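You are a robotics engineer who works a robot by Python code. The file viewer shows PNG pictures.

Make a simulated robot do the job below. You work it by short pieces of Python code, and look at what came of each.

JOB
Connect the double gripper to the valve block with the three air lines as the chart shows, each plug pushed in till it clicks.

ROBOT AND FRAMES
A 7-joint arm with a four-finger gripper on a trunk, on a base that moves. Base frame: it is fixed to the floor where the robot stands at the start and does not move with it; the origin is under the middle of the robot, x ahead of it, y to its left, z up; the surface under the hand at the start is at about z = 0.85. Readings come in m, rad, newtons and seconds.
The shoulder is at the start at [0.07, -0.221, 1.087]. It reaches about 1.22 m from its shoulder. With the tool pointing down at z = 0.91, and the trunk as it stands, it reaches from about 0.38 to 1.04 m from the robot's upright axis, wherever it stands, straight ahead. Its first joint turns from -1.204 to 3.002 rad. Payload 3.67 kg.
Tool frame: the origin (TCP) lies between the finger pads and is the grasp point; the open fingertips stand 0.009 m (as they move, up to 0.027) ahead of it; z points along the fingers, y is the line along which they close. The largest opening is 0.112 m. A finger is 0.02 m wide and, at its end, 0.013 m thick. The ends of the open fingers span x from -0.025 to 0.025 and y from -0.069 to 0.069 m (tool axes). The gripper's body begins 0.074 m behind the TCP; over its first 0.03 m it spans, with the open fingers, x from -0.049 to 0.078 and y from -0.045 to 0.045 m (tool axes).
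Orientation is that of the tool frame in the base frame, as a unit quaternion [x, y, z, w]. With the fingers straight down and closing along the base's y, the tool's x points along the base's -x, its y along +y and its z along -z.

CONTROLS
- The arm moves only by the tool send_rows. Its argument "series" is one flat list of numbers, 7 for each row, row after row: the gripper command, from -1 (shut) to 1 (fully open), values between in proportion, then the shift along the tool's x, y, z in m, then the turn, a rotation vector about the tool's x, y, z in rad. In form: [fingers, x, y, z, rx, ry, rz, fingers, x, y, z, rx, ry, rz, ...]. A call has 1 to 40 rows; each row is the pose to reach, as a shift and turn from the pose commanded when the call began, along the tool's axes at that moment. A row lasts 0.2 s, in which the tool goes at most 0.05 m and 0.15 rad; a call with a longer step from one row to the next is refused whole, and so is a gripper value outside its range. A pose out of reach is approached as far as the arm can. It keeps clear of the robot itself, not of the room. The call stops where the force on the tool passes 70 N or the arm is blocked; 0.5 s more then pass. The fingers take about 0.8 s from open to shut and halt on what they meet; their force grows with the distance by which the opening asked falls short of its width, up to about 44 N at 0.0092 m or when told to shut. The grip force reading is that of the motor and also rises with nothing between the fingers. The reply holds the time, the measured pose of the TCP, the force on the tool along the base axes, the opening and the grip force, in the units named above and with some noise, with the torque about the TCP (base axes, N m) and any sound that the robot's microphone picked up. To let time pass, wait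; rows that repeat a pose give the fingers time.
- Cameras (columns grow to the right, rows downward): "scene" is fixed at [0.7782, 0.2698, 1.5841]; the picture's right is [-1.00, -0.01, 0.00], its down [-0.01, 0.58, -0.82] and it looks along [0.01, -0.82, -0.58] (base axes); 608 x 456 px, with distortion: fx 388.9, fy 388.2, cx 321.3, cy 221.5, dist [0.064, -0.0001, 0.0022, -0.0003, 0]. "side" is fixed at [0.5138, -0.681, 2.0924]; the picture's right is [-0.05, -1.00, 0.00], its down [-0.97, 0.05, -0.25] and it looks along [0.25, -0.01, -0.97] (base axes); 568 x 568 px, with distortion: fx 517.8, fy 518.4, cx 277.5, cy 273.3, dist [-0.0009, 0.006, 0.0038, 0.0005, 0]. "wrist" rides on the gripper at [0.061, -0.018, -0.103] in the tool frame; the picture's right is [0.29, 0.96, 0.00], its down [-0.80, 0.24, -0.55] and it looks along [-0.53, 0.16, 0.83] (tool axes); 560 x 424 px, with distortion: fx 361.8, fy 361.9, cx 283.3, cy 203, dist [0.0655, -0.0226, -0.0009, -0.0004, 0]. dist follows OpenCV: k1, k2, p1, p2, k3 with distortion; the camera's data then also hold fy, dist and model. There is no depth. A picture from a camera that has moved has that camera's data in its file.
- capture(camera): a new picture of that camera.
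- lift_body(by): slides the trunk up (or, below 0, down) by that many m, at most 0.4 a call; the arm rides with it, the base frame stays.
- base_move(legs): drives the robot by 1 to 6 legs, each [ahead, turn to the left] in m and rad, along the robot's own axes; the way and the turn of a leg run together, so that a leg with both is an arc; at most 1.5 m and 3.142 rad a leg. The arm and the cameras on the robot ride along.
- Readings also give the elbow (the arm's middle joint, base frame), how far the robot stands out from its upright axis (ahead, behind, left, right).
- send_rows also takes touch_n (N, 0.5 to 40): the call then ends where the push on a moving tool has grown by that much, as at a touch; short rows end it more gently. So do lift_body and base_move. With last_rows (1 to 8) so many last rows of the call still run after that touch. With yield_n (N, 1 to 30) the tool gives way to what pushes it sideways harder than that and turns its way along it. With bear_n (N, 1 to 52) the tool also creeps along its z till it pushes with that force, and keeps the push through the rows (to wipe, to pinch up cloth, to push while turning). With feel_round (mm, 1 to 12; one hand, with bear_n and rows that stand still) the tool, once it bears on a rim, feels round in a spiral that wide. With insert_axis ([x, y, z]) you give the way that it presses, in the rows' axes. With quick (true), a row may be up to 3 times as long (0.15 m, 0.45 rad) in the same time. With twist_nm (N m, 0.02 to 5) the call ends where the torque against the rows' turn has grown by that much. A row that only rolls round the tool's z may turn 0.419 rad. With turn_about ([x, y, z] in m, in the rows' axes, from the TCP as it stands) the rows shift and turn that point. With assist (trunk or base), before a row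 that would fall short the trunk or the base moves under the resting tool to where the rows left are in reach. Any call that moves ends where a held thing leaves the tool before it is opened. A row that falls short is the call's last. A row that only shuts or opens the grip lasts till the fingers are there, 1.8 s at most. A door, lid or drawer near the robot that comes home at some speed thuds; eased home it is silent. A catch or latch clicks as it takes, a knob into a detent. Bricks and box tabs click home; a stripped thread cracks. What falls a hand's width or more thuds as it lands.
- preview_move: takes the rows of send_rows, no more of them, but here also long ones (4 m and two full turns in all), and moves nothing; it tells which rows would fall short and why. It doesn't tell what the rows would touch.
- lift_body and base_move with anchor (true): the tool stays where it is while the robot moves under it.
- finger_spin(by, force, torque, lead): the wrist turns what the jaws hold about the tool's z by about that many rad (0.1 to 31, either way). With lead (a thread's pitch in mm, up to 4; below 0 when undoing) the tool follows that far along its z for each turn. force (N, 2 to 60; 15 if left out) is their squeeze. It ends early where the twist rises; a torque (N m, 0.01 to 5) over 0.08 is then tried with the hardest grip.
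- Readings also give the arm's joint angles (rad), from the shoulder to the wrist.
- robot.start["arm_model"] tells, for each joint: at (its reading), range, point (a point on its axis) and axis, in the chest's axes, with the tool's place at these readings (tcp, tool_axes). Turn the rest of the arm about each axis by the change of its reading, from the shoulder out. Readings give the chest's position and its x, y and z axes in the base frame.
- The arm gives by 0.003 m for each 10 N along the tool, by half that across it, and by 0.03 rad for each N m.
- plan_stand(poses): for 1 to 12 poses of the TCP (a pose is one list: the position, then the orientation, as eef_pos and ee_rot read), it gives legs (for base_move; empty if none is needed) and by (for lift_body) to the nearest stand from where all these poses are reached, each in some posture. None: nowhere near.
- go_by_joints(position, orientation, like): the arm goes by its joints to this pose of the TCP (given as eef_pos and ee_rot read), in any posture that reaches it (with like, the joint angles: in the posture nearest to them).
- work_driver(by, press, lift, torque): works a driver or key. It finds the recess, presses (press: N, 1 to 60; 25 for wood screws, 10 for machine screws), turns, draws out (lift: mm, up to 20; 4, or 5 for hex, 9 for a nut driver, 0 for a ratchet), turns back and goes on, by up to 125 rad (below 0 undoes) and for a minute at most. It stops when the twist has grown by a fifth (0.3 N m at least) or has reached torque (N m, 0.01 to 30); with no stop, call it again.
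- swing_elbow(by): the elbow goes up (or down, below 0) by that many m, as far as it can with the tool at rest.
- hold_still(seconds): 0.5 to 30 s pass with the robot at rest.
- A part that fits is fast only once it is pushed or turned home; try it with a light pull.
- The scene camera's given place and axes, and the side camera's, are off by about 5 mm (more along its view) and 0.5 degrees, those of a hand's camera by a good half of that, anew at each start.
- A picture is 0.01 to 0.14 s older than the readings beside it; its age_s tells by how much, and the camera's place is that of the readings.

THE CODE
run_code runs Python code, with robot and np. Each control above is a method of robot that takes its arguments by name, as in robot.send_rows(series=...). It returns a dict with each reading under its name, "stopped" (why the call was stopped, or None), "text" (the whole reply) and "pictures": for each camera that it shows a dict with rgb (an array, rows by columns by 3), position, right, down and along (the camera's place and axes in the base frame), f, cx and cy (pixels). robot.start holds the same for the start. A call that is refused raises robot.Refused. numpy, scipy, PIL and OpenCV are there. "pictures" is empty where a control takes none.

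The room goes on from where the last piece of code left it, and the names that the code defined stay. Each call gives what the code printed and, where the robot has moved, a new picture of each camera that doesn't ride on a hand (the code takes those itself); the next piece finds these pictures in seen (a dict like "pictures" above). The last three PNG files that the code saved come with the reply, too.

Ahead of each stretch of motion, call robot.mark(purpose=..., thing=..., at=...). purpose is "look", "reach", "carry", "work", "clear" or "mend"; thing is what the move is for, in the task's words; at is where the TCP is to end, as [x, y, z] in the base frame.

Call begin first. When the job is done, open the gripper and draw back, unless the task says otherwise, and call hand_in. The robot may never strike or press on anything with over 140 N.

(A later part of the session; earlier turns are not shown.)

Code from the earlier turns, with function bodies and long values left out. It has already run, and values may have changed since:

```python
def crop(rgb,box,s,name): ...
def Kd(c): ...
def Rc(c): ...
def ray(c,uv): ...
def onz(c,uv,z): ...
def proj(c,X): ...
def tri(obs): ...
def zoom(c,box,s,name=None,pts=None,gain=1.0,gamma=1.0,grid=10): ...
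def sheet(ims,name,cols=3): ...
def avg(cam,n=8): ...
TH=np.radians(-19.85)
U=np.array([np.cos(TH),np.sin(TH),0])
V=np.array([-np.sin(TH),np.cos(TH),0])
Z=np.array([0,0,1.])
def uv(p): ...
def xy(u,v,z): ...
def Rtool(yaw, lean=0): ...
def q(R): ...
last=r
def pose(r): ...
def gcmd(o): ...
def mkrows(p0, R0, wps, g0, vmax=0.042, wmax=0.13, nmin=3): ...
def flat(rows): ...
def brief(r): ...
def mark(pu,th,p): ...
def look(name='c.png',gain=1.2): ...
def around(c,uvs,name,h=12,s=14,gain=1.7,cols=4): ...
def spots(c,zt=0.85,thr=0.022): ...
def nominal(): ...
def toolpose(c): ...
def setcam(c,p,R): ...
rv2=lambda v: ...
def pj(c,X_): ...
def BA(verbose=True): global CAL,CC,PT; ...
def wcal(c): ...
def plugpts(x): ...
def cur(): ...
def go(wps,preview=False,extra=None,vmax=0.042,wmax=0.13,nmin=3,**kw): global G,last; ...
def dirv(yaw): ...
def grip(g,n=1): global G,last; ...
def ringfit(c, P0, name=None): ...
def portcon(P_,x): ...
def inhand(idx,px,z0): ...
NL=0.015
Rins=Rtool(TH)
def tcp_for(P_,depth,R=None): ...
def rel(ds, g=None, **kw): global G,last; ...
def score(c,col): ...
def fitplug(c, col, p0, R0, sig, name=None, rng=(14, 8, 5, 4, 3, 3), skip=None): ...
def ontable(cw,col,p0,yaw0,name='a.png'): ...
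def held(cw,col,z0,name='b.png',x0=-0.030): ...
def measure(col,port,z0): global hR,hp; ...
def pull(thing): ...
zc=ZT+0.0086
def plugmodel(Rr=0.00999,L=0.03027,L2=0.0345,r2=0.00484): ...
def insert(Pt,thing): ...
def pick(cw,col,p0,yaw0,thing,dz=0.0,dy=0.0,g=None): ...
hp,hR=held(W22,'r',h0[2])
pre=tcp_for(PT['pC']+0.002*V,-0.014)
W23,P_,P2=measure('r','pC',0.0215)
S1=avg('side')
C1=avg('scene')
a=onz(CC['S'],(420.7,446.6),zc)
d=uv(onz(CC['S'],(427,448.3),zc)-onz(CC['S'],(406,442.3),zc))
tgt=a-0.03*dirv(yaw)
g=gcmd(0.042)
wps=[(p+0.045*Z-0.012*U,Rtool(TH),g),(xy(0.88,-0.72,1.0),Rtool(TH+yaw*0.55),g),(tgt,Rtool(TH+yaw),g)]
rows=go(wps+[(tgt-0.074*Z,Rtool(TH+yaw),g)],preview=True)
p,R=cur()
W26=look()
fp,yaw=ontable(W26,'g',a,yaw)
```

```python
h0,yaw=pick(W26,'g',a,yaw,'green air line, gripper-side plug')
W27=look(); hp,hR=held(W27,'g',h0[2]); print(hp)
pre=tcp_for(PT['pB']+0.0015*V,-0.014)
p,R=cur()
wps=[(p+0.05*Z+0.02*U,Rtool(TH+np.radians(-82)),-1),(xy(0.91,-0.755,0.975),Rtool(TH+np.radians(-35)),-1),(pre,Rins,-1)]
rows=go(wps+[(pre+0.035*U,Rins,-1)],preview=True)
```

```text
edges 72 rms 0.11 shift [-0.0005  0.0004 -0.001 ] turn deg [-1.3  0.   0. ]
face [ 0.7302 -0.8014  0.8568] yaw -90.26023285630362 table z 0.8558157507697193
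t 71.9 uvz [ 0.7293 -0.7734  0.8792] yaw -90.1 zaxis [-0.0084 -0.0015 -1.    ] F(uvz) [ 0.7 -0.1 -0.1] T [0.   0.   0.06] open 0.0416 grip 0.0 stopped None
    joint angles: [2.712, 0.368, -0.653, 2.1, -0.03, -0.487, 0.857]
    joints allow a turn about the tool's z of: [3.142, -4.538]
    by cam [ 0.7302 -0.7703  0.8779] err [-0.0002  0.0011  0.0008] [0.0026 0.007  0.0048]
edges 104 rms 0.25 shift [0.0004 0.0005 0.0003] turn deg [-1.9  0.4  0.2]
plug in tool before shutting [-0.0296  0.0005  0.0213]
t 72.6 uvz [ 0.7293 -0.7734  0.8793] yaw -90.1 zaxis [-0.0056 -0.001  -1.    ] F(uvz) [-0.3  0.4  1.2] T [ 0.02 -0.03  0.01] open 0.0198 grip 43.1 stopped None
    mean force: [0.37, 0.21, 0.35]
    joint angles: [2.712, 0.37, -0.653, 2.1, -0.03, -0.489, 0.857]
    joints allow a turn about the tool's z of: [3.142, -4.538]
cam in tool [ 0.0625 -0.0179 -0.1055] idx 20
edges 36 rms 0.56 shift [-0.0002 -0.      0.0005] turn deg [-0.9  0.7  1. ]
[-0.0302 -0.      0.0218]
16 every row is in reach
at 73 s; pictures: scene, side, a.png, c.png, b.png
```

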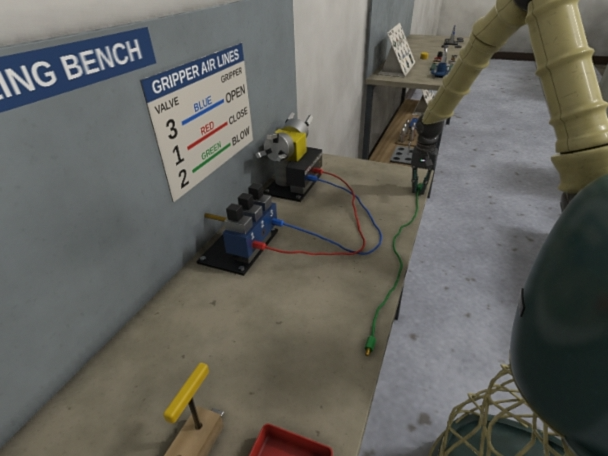

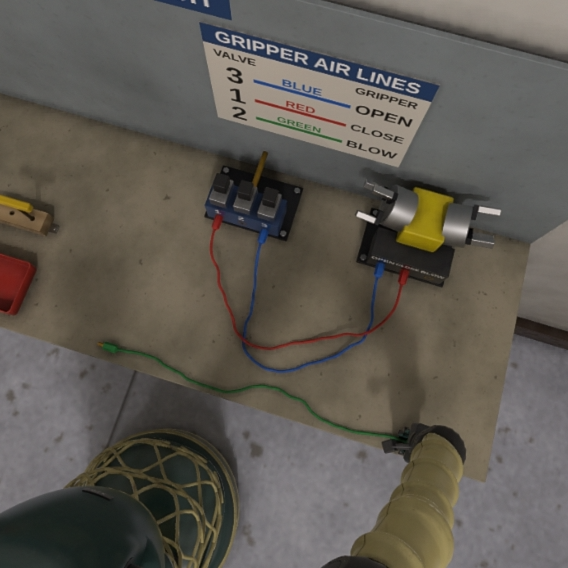

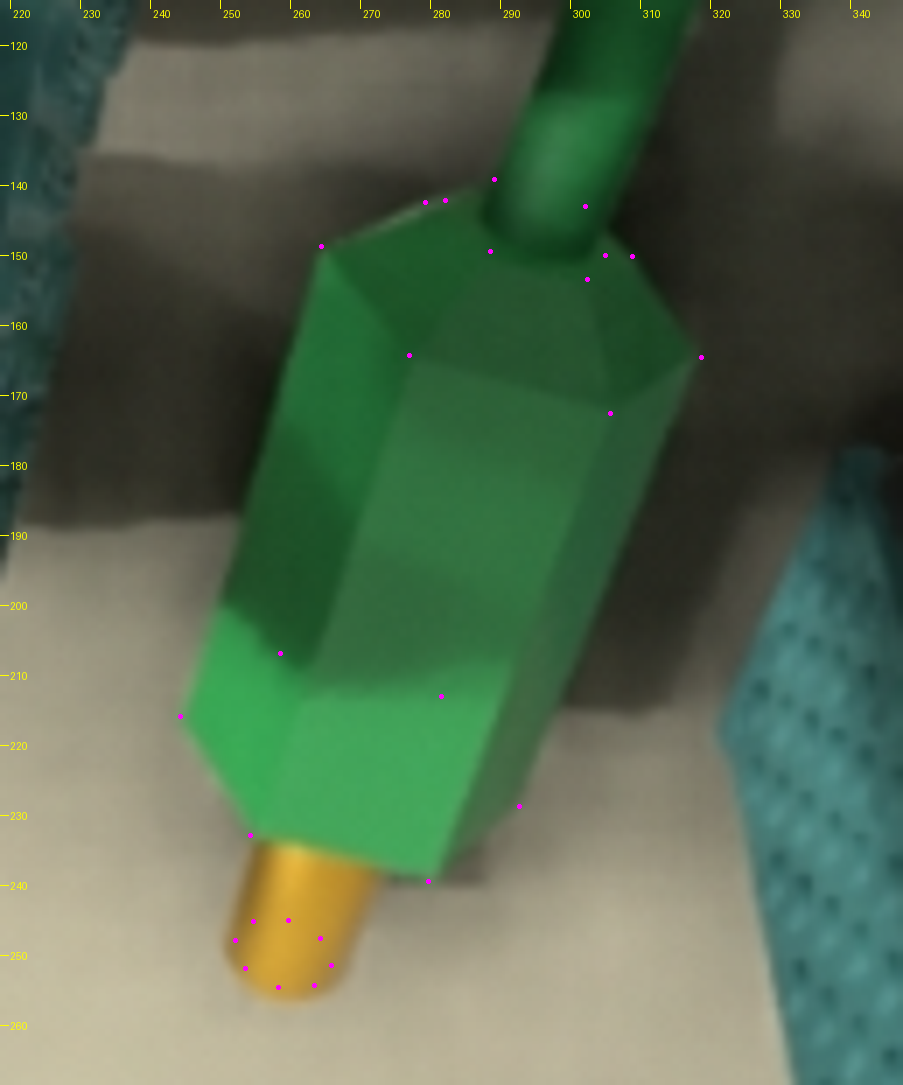

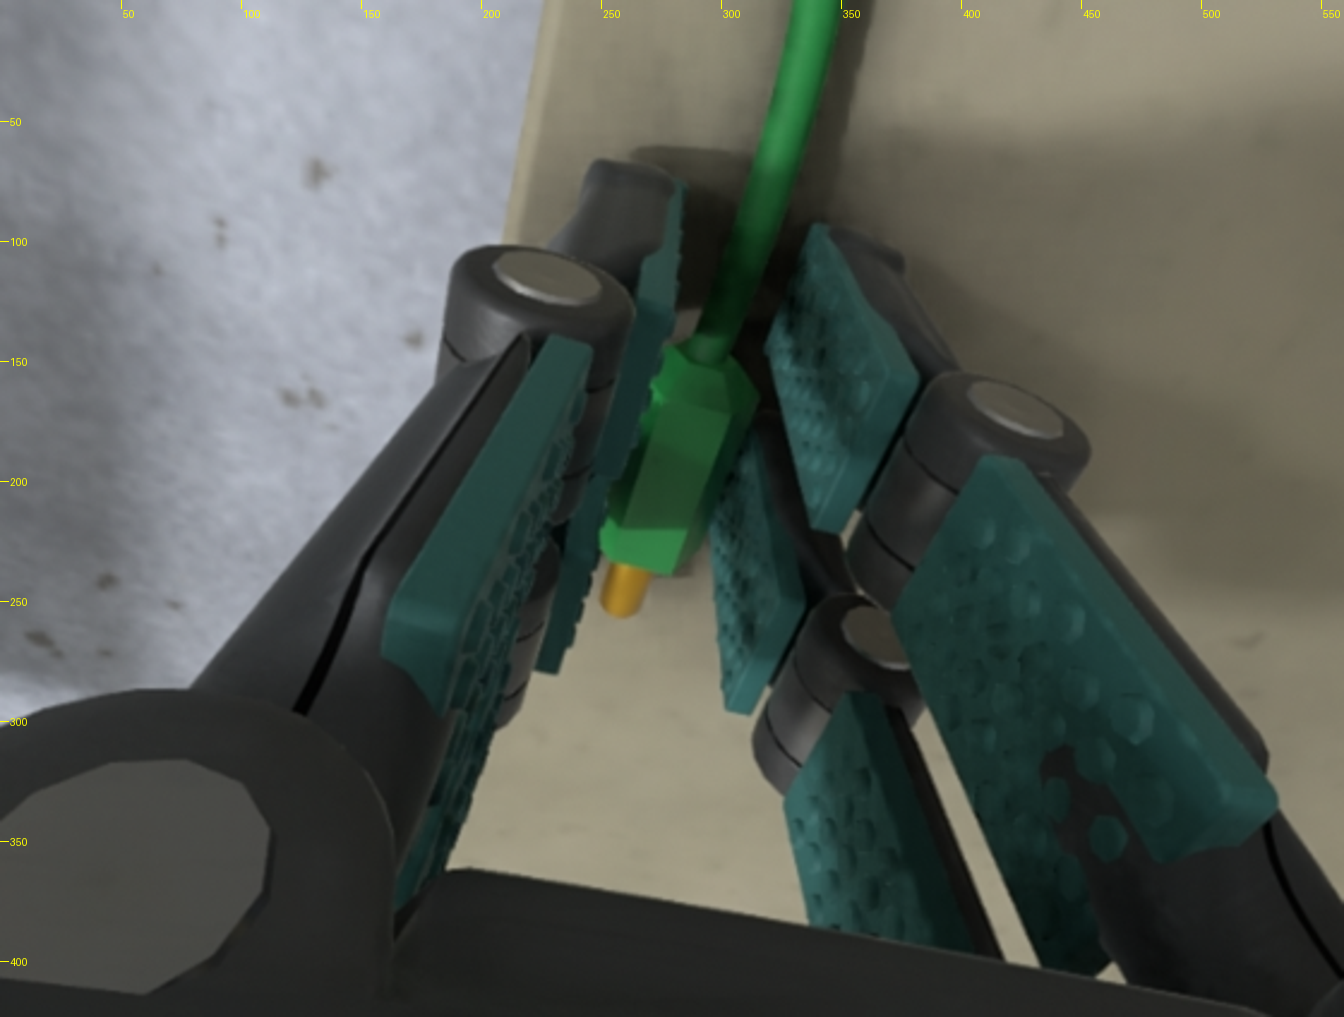

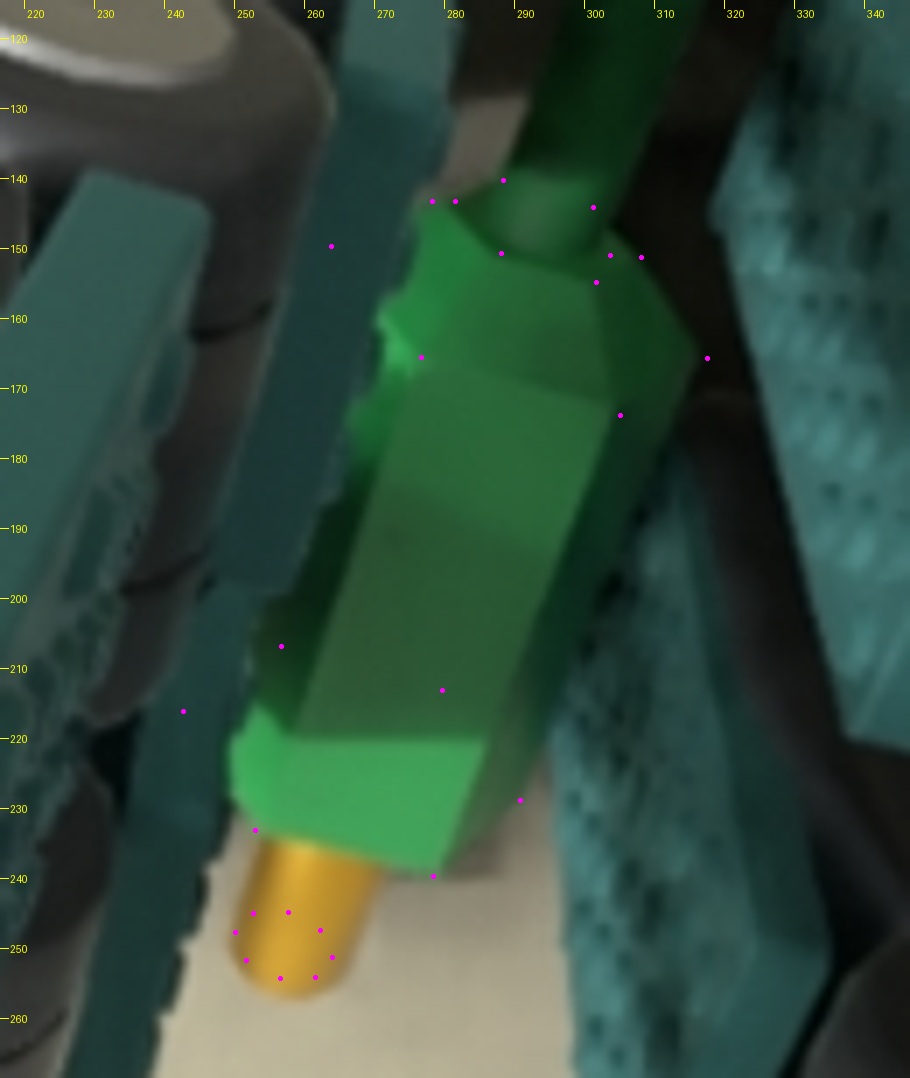

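```python
mark('carry','green air line plug to gripper port BLOW',pre)
go(wps,vmax=0.033)
W28,P_,P2=measure('g','pB',0.0215)
```

```text
t 76.1 uvz [ 1.0369 -0.722   0.9476] yaw -0.54 zaxis [ 0.0079  0.0013 -1.    ] F(uvz) [-0.8 -0.3  0.4] T [-0.01 -0.04  0.01] open 0.0198 grip 43.9 stopped None
    joint angles: [2.461, 0.513, -0.052, 1.457, -0.436, -0.962, -0.12]
    joints allow a turn about the tool's z of: [4.014, -3.142]
    by cam [ 1.0371 -0.7217  0.947 ] err [-0.0014 -0.004   0.0018] [-0.0027 -0.0048 -0.0101]
cam in tool [ 0.0592 -0.0183 -0.1062] idx 21
edges 57 rms 0.5 shift [-0.0005 -0.0001  0.0005] turn deg [ 2.5 -0.4  0.9]
ring n 46 r 0.00956985498410987 rms mm 0.10138903761018826 at [ 1.0977 -0.7188  0.9212] px [257.2974 269.6807]
hp [-0.0305 -0.0001  0.022 ] tip [ 1.0827 -0.7225  0.9254] axis [ 0.9996 -0.0252  0.013 ] port on plane [ 1.0977 -0.7188  0.9212] port by size [ 1.0971 -0.7189  0.9219]
at 76 s; pictures: scene, side, c.png, a.png
```

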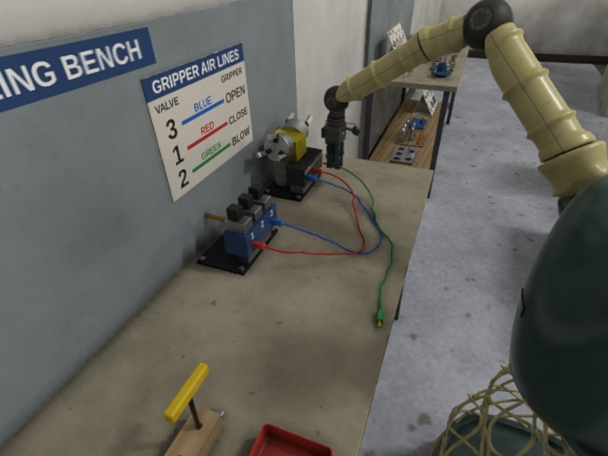

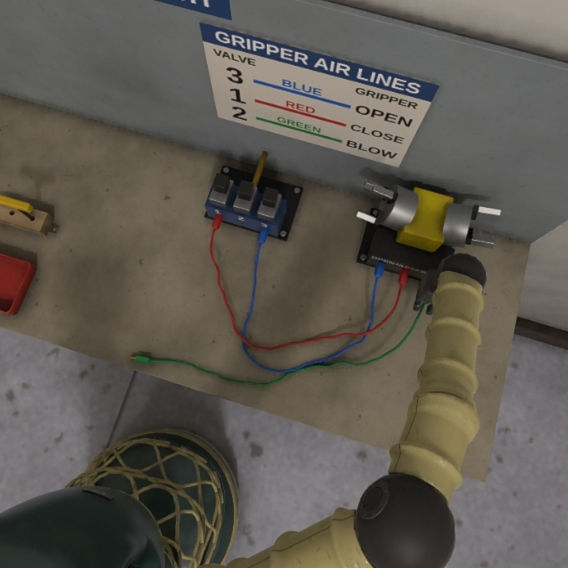

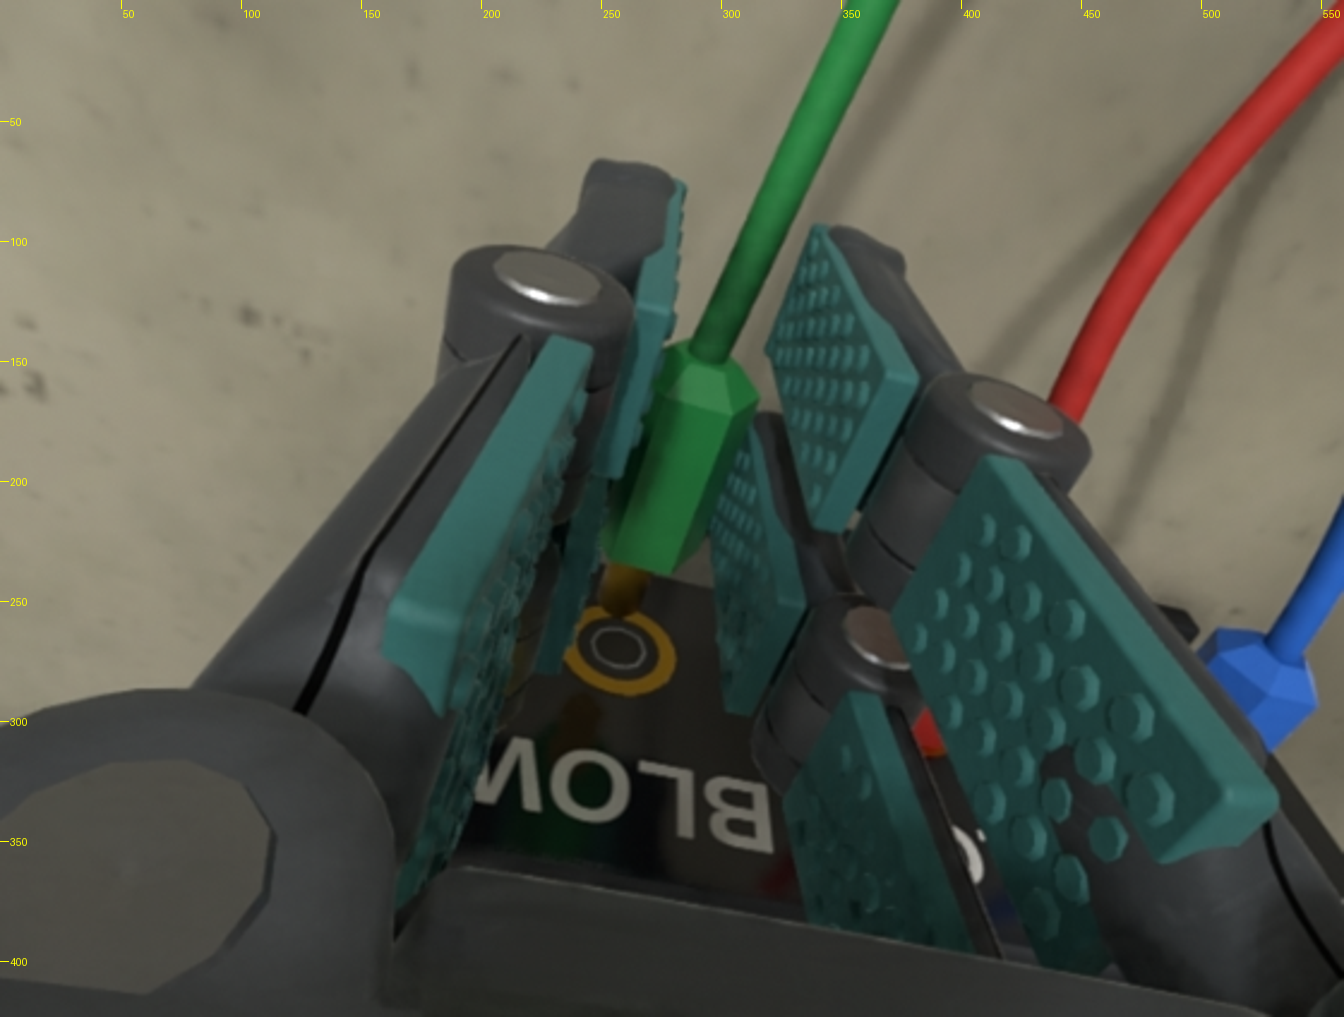

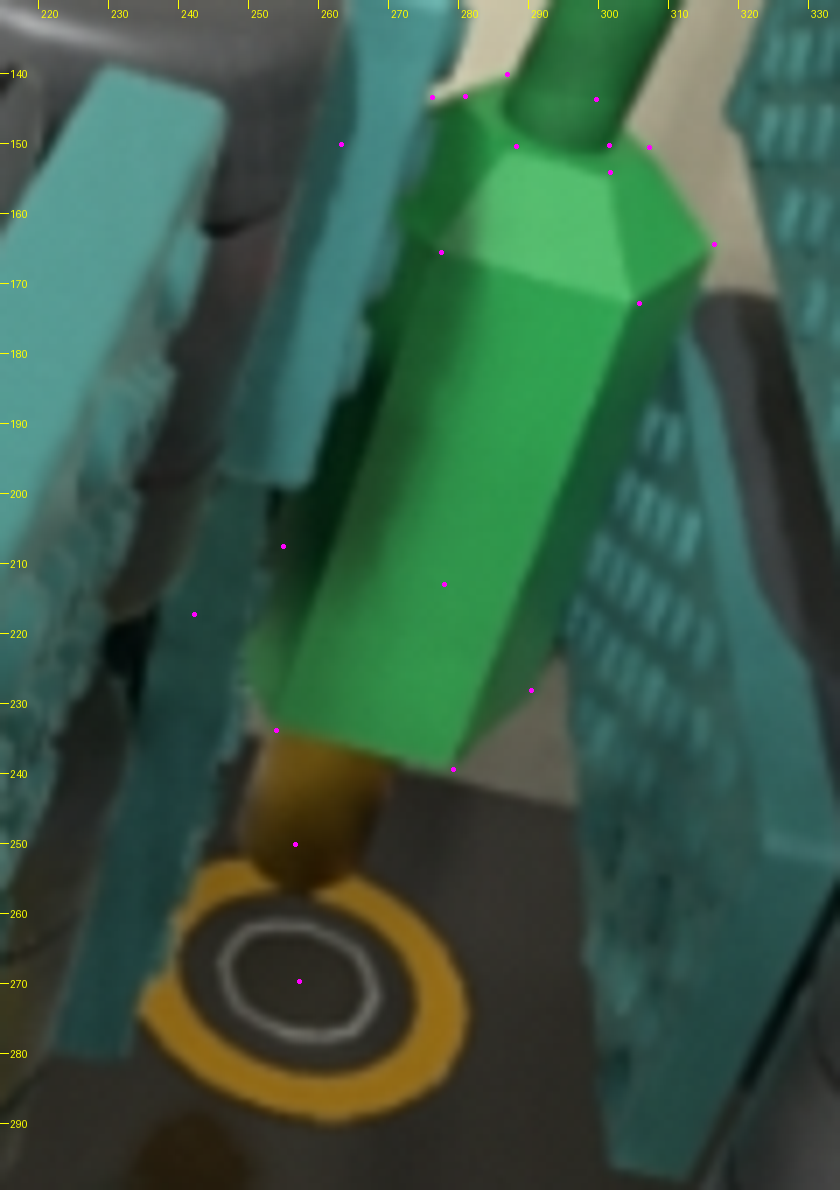

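```python
hp,hR=inhand([0,1,3,4,5,7,8,9],np.array([(253,233.3),(278.5,239.3),(290.5,228.3),(276,165),(304.7,173),(316.4,164.8),(287,150.5),(300.8,154.2)]),0.0215)
p,R=cur(); print('tip',uv(p+R@(hp+hR@[-NL,0,0])))
assert np.linalg.norm(hp-[-0.0303,0,0.0217])<0.001
W29=insert(0.7*P_+0.3*P2-0.0003*Z,'green air line plug into gripper port BLOW')
if 'snap' in last['text']:
    W30=pull('green plug in gripper port BLOW')
S1=avg('side');C1=avg('scene')
sheet([zoom(S1,(125,335,175,385),12,gain=1.4),zoom(C1,(355,288,405,338),12,gain=1.4)],'b.png',2)
```

```text
in hand [-0.0303 -0.0002  0.0218] deg [0.2793 0.2699 0.5001] res [ 0.1  0.1 -0.1  0.2  0.1  0.1  0.   0.5 -0.4  0.1  0.2 -0.2  0.3 -0.5 -0.1 -0.2  0.4 -0.3  0.4]
tip [ 1.0825 -0.7224  0.9254]
t 79.0 uvz [ 1.0665 -0.719   0.9449] yaw 0.4 zaxis [-0.0079 -0.0014 -1.    ] F(uvz) [-16.2   0.7   3.2] T [0.02 0.11 0.  ] open 0.0198 grip 43.4 stopped None
    joint angles: [2.389, 0.497, -0.016, 1.356, -0.415, -1.014, -0.147]
    joints allow a turn about the tool's z of: [4.014, -3.142]
    heard: snap
    by cam [ 1.0675 -0.7179  0.9446] err [-0.0037  0.0006  0.0016] [0.0009 0.0076 0.006 ]
t 79.7 uvz [ 1.0663 -0.7192  0.9449] yaw 0.04 zaxis [ 0.0073 -0.0068 -0.9999] F(uvz) [ 7.8 -4.1  2.9] T [-0.11 -0.26 -0.2 ] open 0.0198 grip 43.4 stopped None
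    joint angles: [2.405, 0.497, -0.024, 1.379, -0.419, -0.988, -0.138]
    joints allow a turn about the tool's z of: [4.014, -3.142]
    by cam [ 1.0665 -0.718   0.9432] moved [-0.0011 -0.     -0.0014]
at 80 s; pictures: scene, side, a.png, c.png, b.png
```

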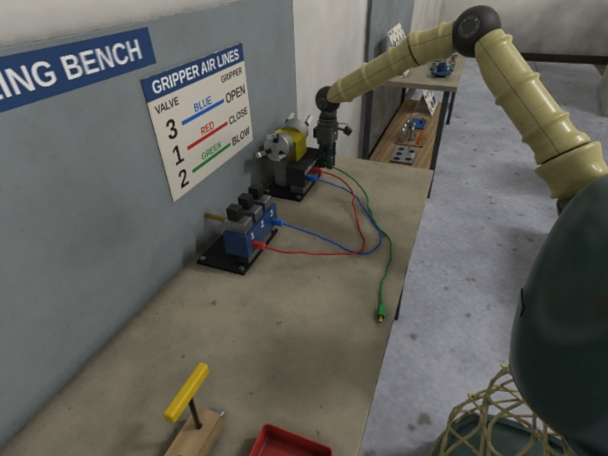

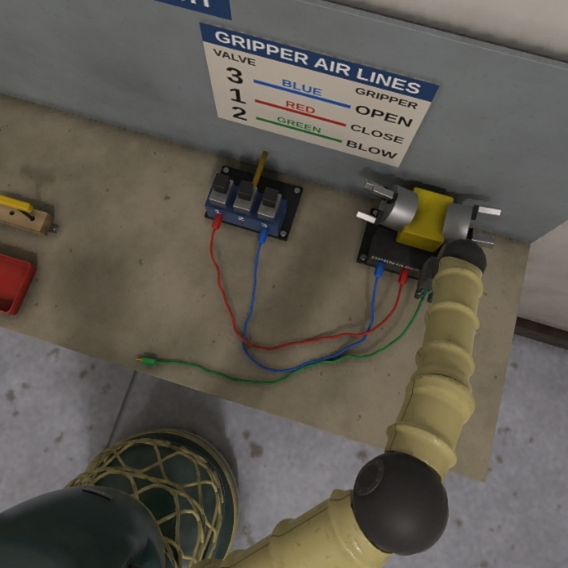

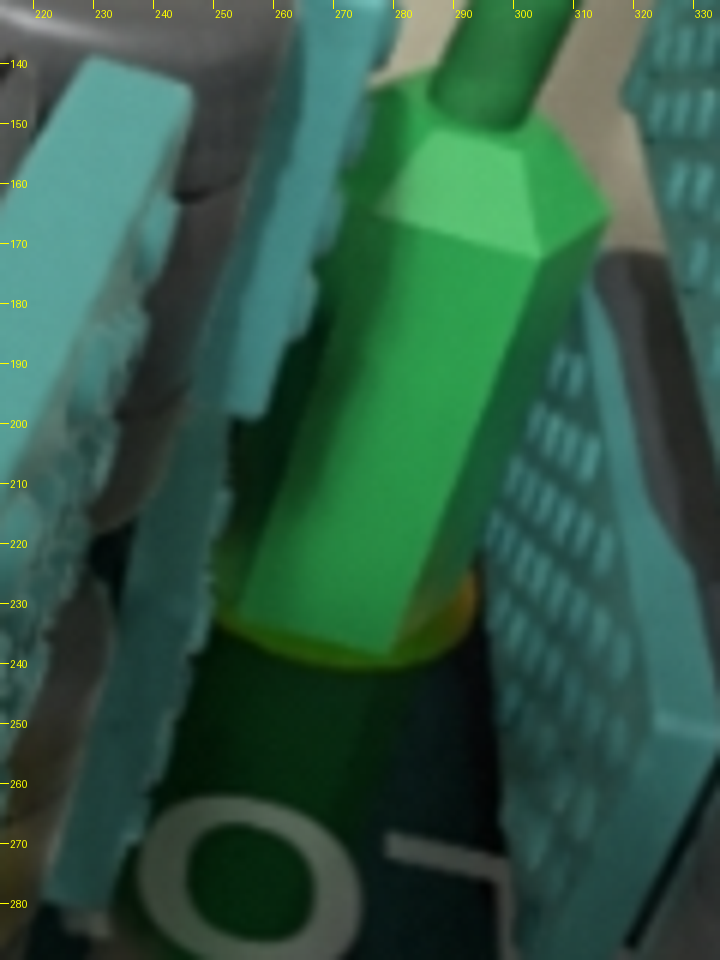

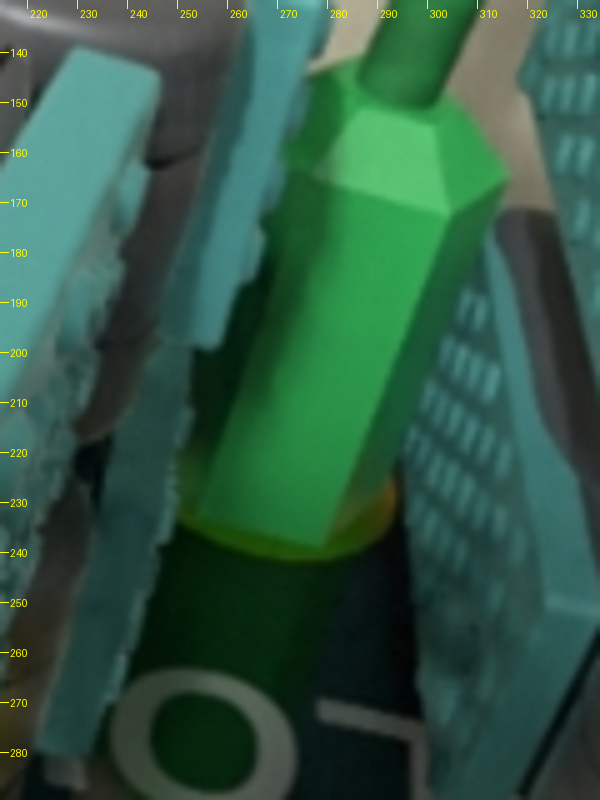

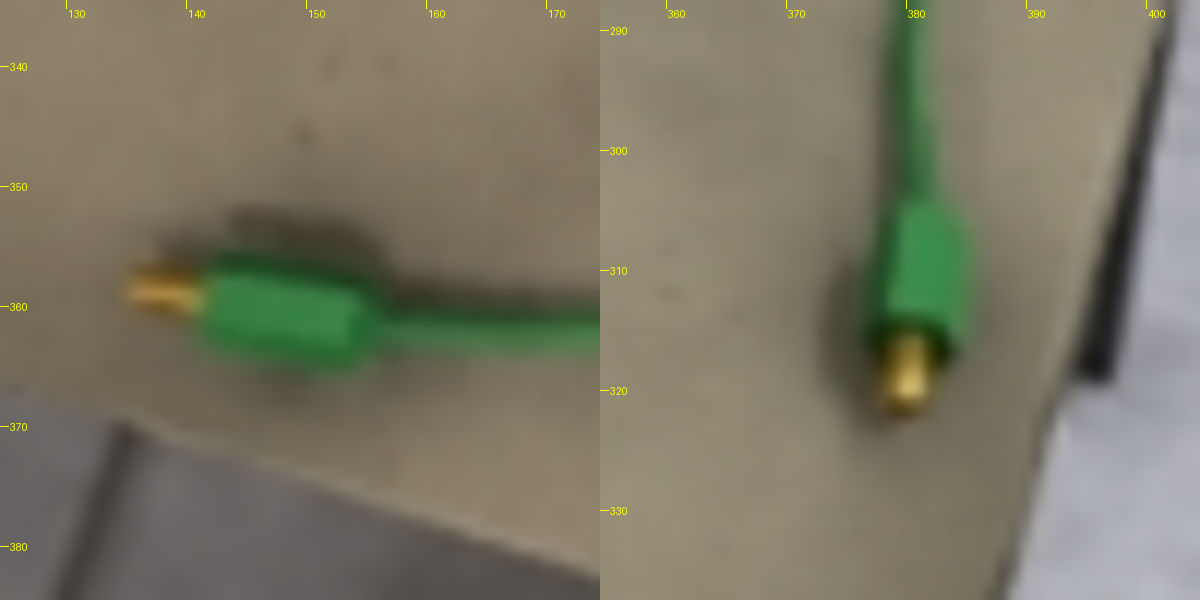

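```python
a=onz(CC['C'],(380.5,316),zc); d=uv(onz(CC['S'],(135.3,358.2),zc)-onz(CC['S'],(156,361.7),zc)); yaw=np.arctan2(d[1],d[0]); print(uv(a),np.degrees(yaw))
tgt=a-0.03*dirv(yaw); tgt[2]=0.95
p,R=cur(); g=gcmd(0.042)
wps=[(p+0.045*Z-0.012*U,Rtool(TH),g),(xy(0.90,-0.46,1.01),Rtool(TH+yaw*0.5),g),(tgt,Rtool(TH+yaw),g)]
rows=go(wps+[(tgt-0.074*Z,Rtool(TH+yaw),g)],preview=True)
assert 'every row is in reach' in robot.preview_move(series=flat(rows))['text']
mark('clear','green plug in gripper port BLOW',p)
grip(g)
p,R=cur(); wps[0]=(p+0.045*Z-0.012*U,Rtool(TH),g)
mark('reach','green air line, valve-side plug',tgt)
go(wps)
W31=look()
fp,yaw=ontable(W31,'g',a,yaw)
```

```text
[ 0.7243 -0.1337  0.8558] 97.77988082606049
21 every row is in reach
t 80.7 uvz [ 1.0651 -0.72    0.9448] yaw 0.04 zaxis [ 0.0069 -0.0049 -1.    ] F(uvz) [0.  1.1 0.4] T [-0.    0.01  0.01] open 0.0421 grip 0.1 stopped None
    mean force: [1.11, -0.05, -0.35]
    joint angles: [2.405, 0.499, -0.024, 1.379, -0.419, -0.988, -0.138]
    joints allow a turn about the tool's z of: [4.014, -3.142]
t 85.0 uvz [ 0.7234 -0.1618  0.9533] yaw 97.99 zaxis [-0.0082 -0.002  -1.    ] F(uvz) [-0.2  0.2  1. ] T [-0.01 -0.01  0.05] open 0.0417 grip 0.0 stopped None
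    joint angles: [2.669, 0.143, 0.695, 2.299, -0.674, -0.67, -0.553]
    joints allow a turn about the tool's z of: [2.269, -2.967]
    by cam [ 0.7228 -0.1642  0.9524] err [-0.0056 -0.0009  0.0024] [-0.0007  0.0069  0.0026]
cam in tool [ 0.0619 -0.0177 -0.1058] idx 22
edges 70 rms 0.13 shift [ 0.     -0.0004 -0.0019] turn deg [-0.8  0.1  0.2]
face [ 0.7246 -0.1337  0.8577] yaw 97.53648519351363 table z 0.8558157507697193
at 85 s; pictures: scene, side, c.png, a.png
```

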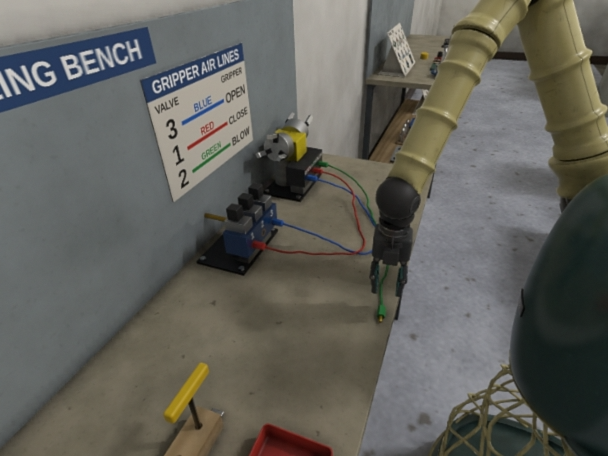

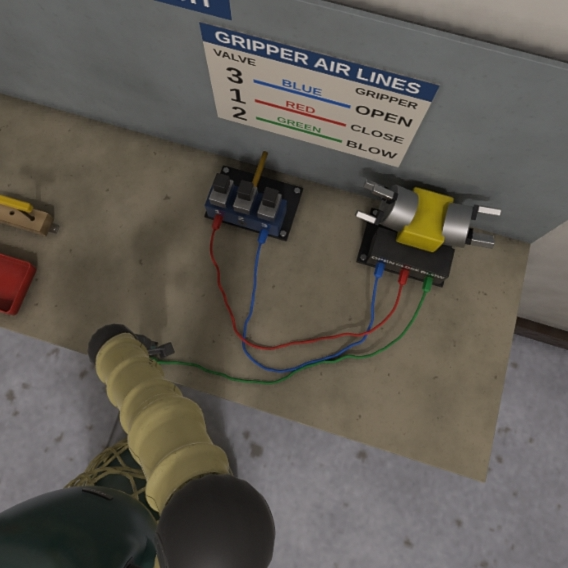

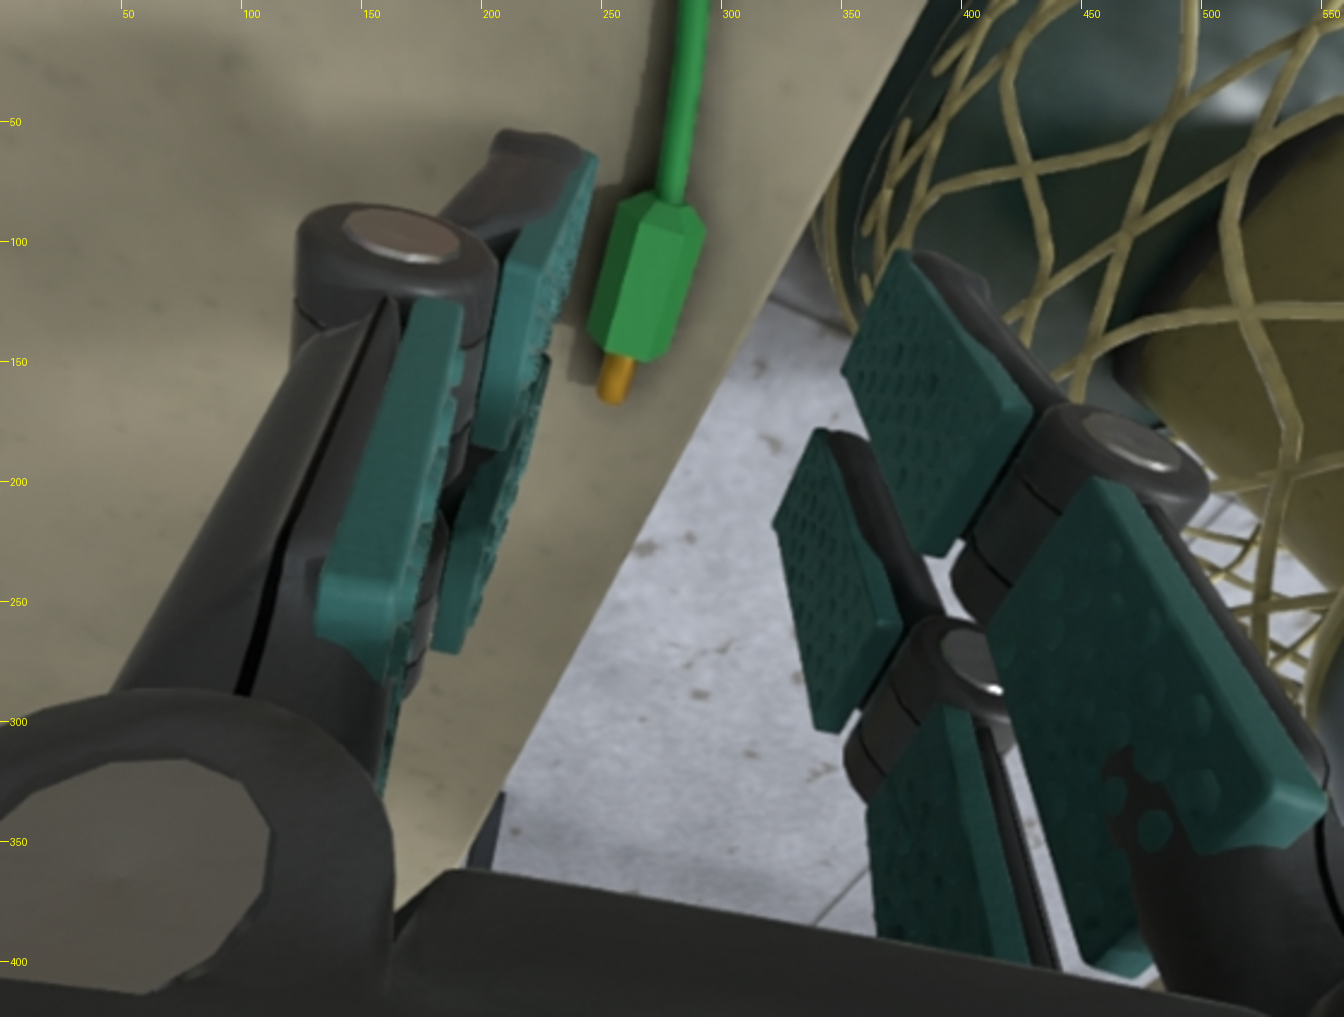

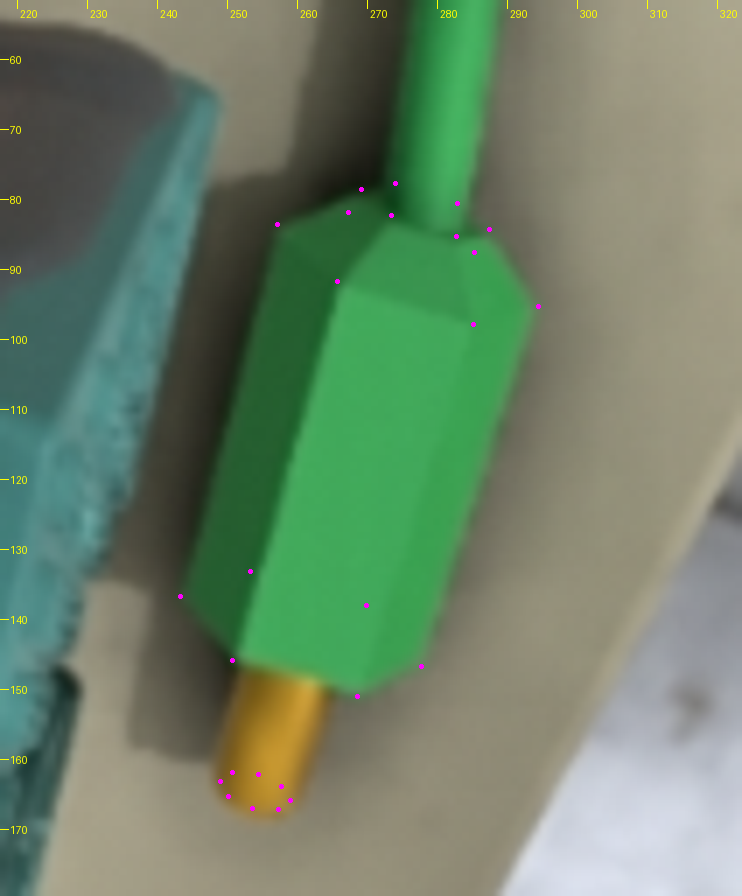

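```python
h0,yaw=pick(W31,'g',a,yaw,'green air line, valve-side plug',dz=-0.0007)
W32=look(); hp,hR=held(W32,'g',h0[2]); print(hp)
pre=tcp_for(PT['p2']+0.0015*V-0.0005*Z,-0.015)
p,R=cur()
wps=[(p+0.06*Z+0.025*U-0.003*V,Rtool(TH+np.radians(90)),-1),(xy(0.93,-0.24,0.985),Rtool(TH+np.radians(28)),-1),(xy(1.0,-0.259,0.97),Rtool(TH+np.radians(5)),-1),(pre,Rins,-1)]
rows=go(wps,preview=True)
for px_,z_ in [((213,250),0.915),((217,270),0.9),((220,290),0.885),((228,310),0.87),((259,255),0.915),((256,280),0.9),((253,300),0.88)]: print(px_,uv(onz(CC['S'],px_,z_)))
```

```text
edges 70 rms 0.13 shift [ 0.     -0.0004 -0.0019] turn deg [-0.8  0.1  0. ]
face [ 0.7246 -0.1337  0.8577] yaw 97.53587224282153 table z 0.8558157507697193
t 86.5 uvz [ 0.7288 -0.1635  0.8773] yaw 97.99 zaxis [-0.0062  0.0014 -1.    ] F(uvz) [-0.6 -0.   0.3] T [-0.    0.01  0.  ] open 0.0417 grip 0.1 stopped None
    joint angles: [2.578, 0.026, 0.607, 2.307, -0.75, -0.487, -0.503]
    joints allow a turn about the tool's z of: [1.92, -2.967]
    by cam [ 0.7304 -0.1649  0.877 ] err [ 0.0019 -0.0015  0.0002] [0.003  0.0014 0.0065]
edges 103 rms 0.2 shift [-0.0016  0.001  -0.0004] turn deg [-1.3  0.7  0.4]
plug in tool before shutting [-0.0316  0.001   0.0206]
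t 87.6 uvz [ 0.7289 -0.1653  0.8776] yaw 97.99 zaxis [-0.0034  0.0021 -1.    ] F(uvz) [0.3 0.  0.7] T [0.01 0.03 0.02] open 0.0197 grip 43.8 stopped None
    mean force: [0.19, -0.08, 0.58]
    joint angles: [2.58, 0.028, 0.606, 2.309, -0.752, -0.485, -0.504]
    joints allow a turn about the tool's z of: [1.92, -2.967]
cam in tool [ 0.0597 -0.0197 -0.1053] idx 23
edges 45 rms 1.07 shift [-0.0022  0.0001  0.0003] turn deg [ 1.2 -0.   0.2]
[-0.0322  0.0001  0.0209]
16 every row is in reach
(213, 250) [ 1.0139 -0.2172  0.915 ]
(217, 270) [ 0.9735 -0.2394  0.9   ]
(220, 290) [ 0.9322 -0.2594  0.885 ]
(228, 310) [ 0.8943 -0.291   0.87  ]
(259, 255) [ 1.0346 -0.3254  0.915 ]
(256, 280) [ 0.9778 -0.3356  0.9   ]
(253, 300) [ 0.9334 -0.3416  0.88  ]
at 88 s; pictures: scene, side, a.png, c.png, b.png
```

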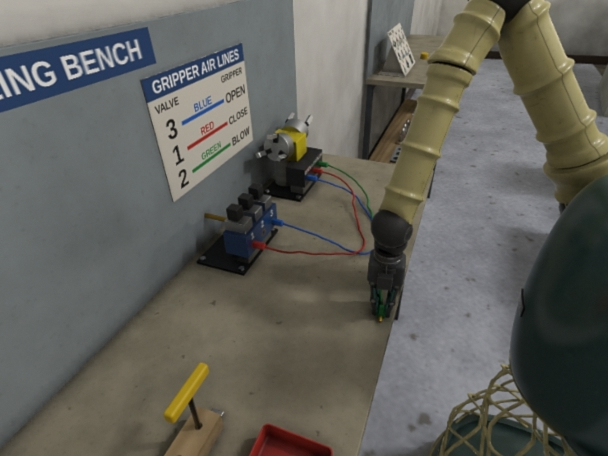

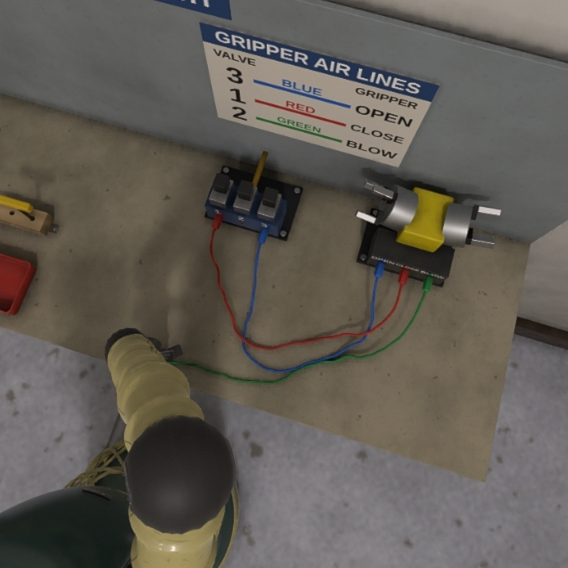

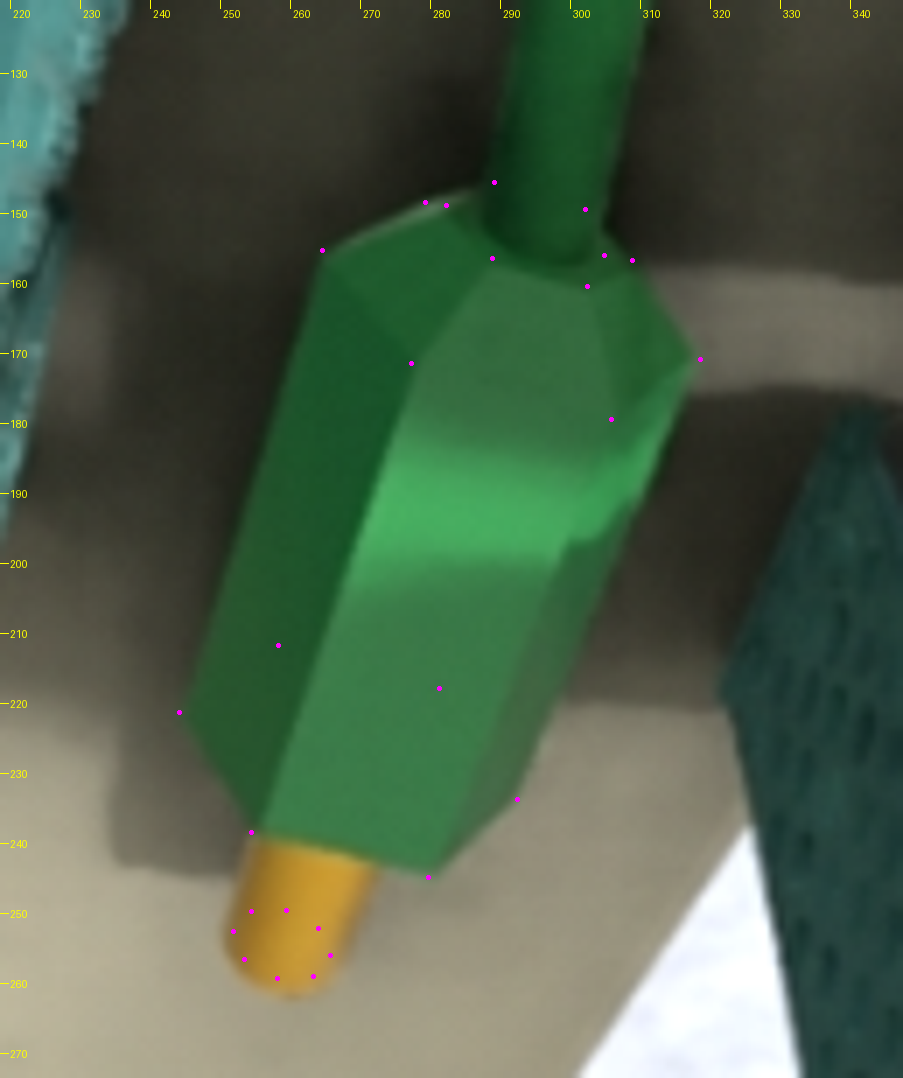

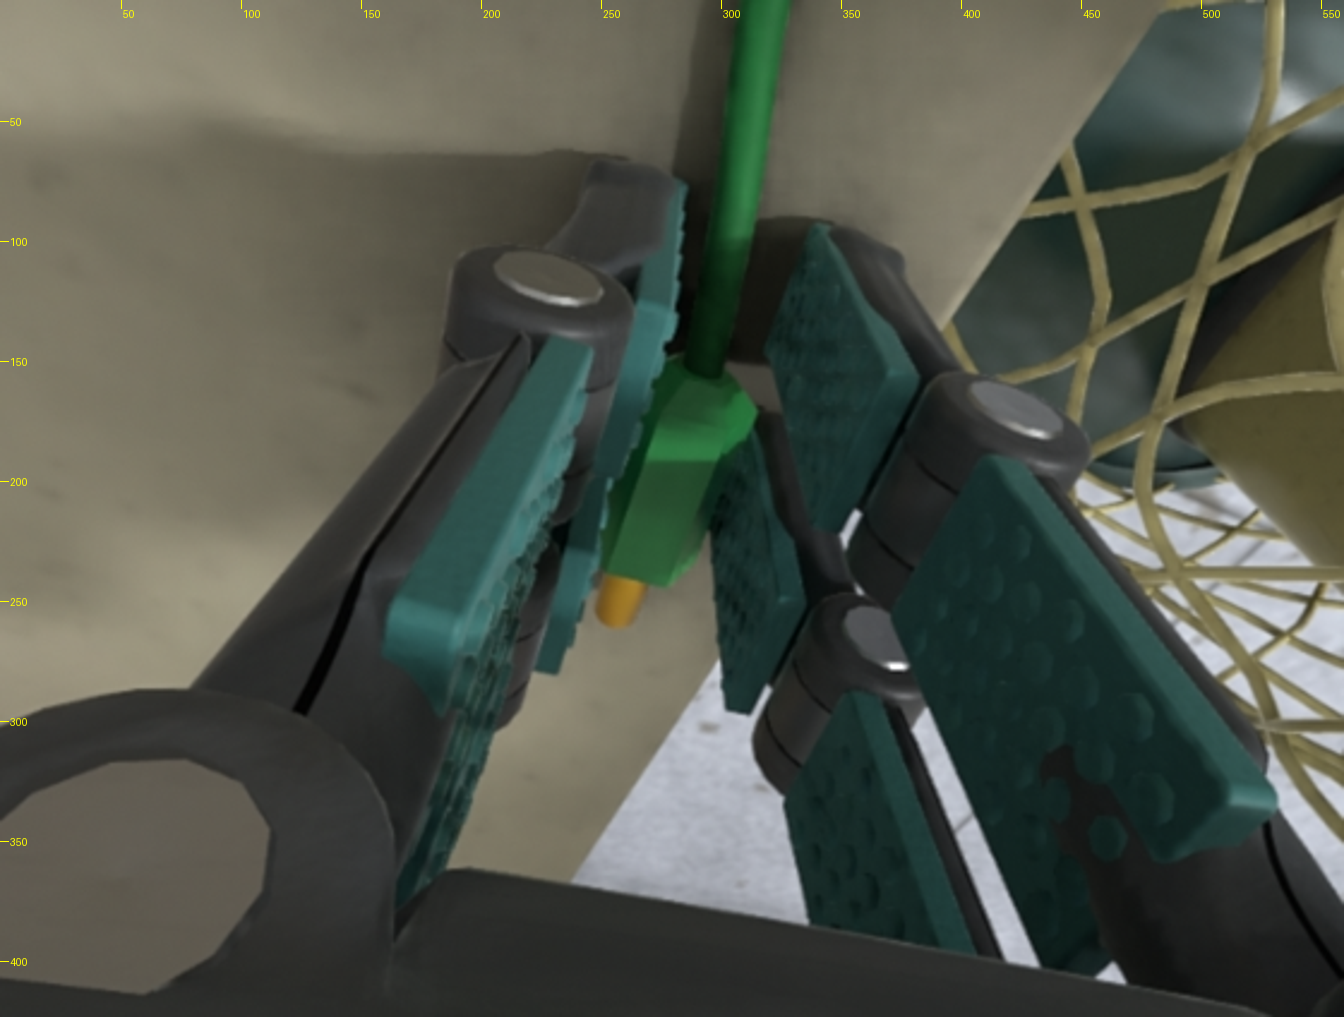

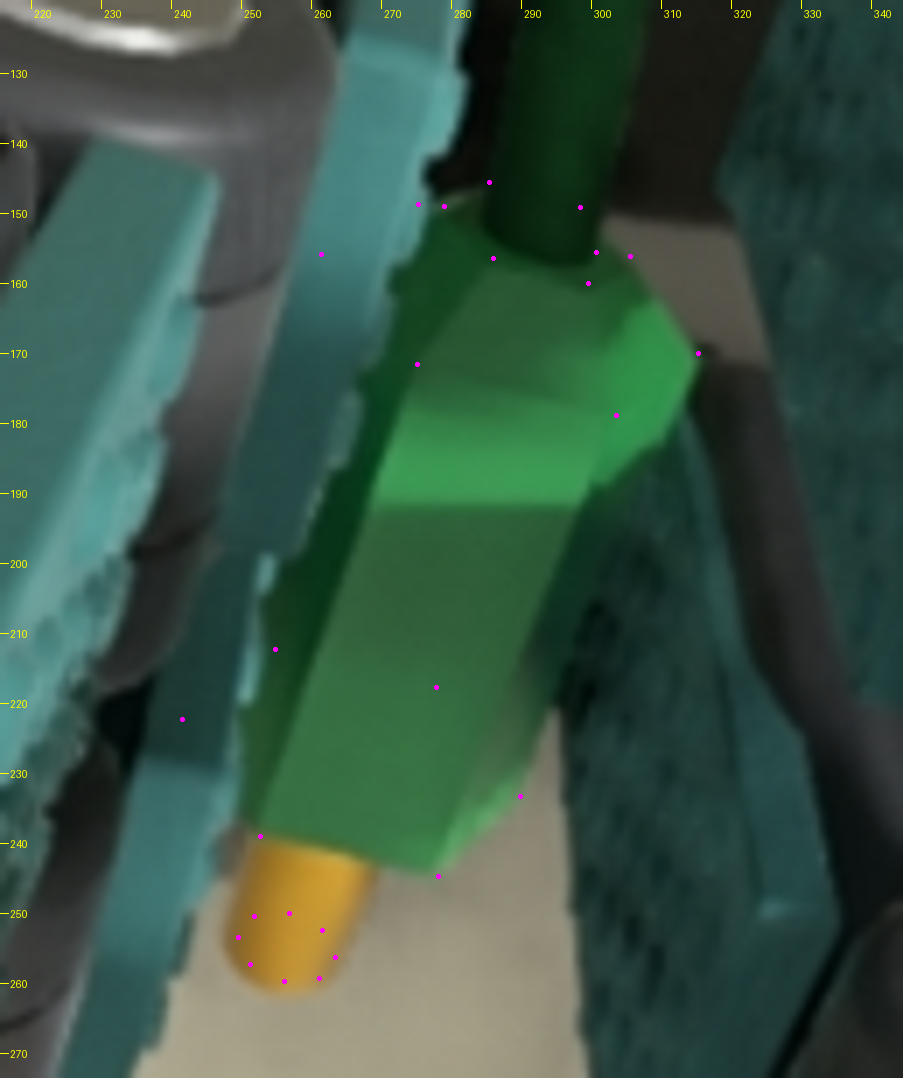

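```python
mark('carry','green air line plug to valve port 2',pre)
go(wps,vmax=0.035)
W33,P_,P2=measure('g','p2',0.0210)
```

```text
t 91.5 uvz [ 1.0336 -0.2612  0.9425] yaw -0.07 zaxis [ 0.0003 -0.002  -1.    ] F(uvz) [-0.6 -0.  -1.4] T [-0.04 -0.09  0.  ] open 0.0197 grip 43.8 stopped None
    joint angles: [2.456, -0.037, 0.23, 1.651, -0.162, -0.819, 0.309]
    joints allow a turn about the tool's z of: [1.047, -4.014]
    by cam [ 1.0335 -0.2597  0.9411] err [-0.0013  0.0005 -0.0024] [-0.0028 -0.0002 -0.004 ]
cam in tool [ 0.0599 -0.0171 -0.1052] idx 24
edges 41 rms 0.54 shift [-0.0026  0.0002  0.    ] turn deg [ 0.5 -0.5  0.2]
ring n 52 r 0.00946269389448334 rms mm 0.03183453477692199 at [ 1.097  -0.2609  0.9225] px [244.785  284.2911]
hp [-0.0326  0.0002  0.021 ] tip [ 1.0811 -0.2597  0.9203] axis [ 0.9999 -0.0067  0.0092] port on plane [ 1.097  -0.2609  0.9225] port by size [ 1.0977 -0.2608  0.9218]
at 91 s; pictures: scene, side, c.png, a.png
```

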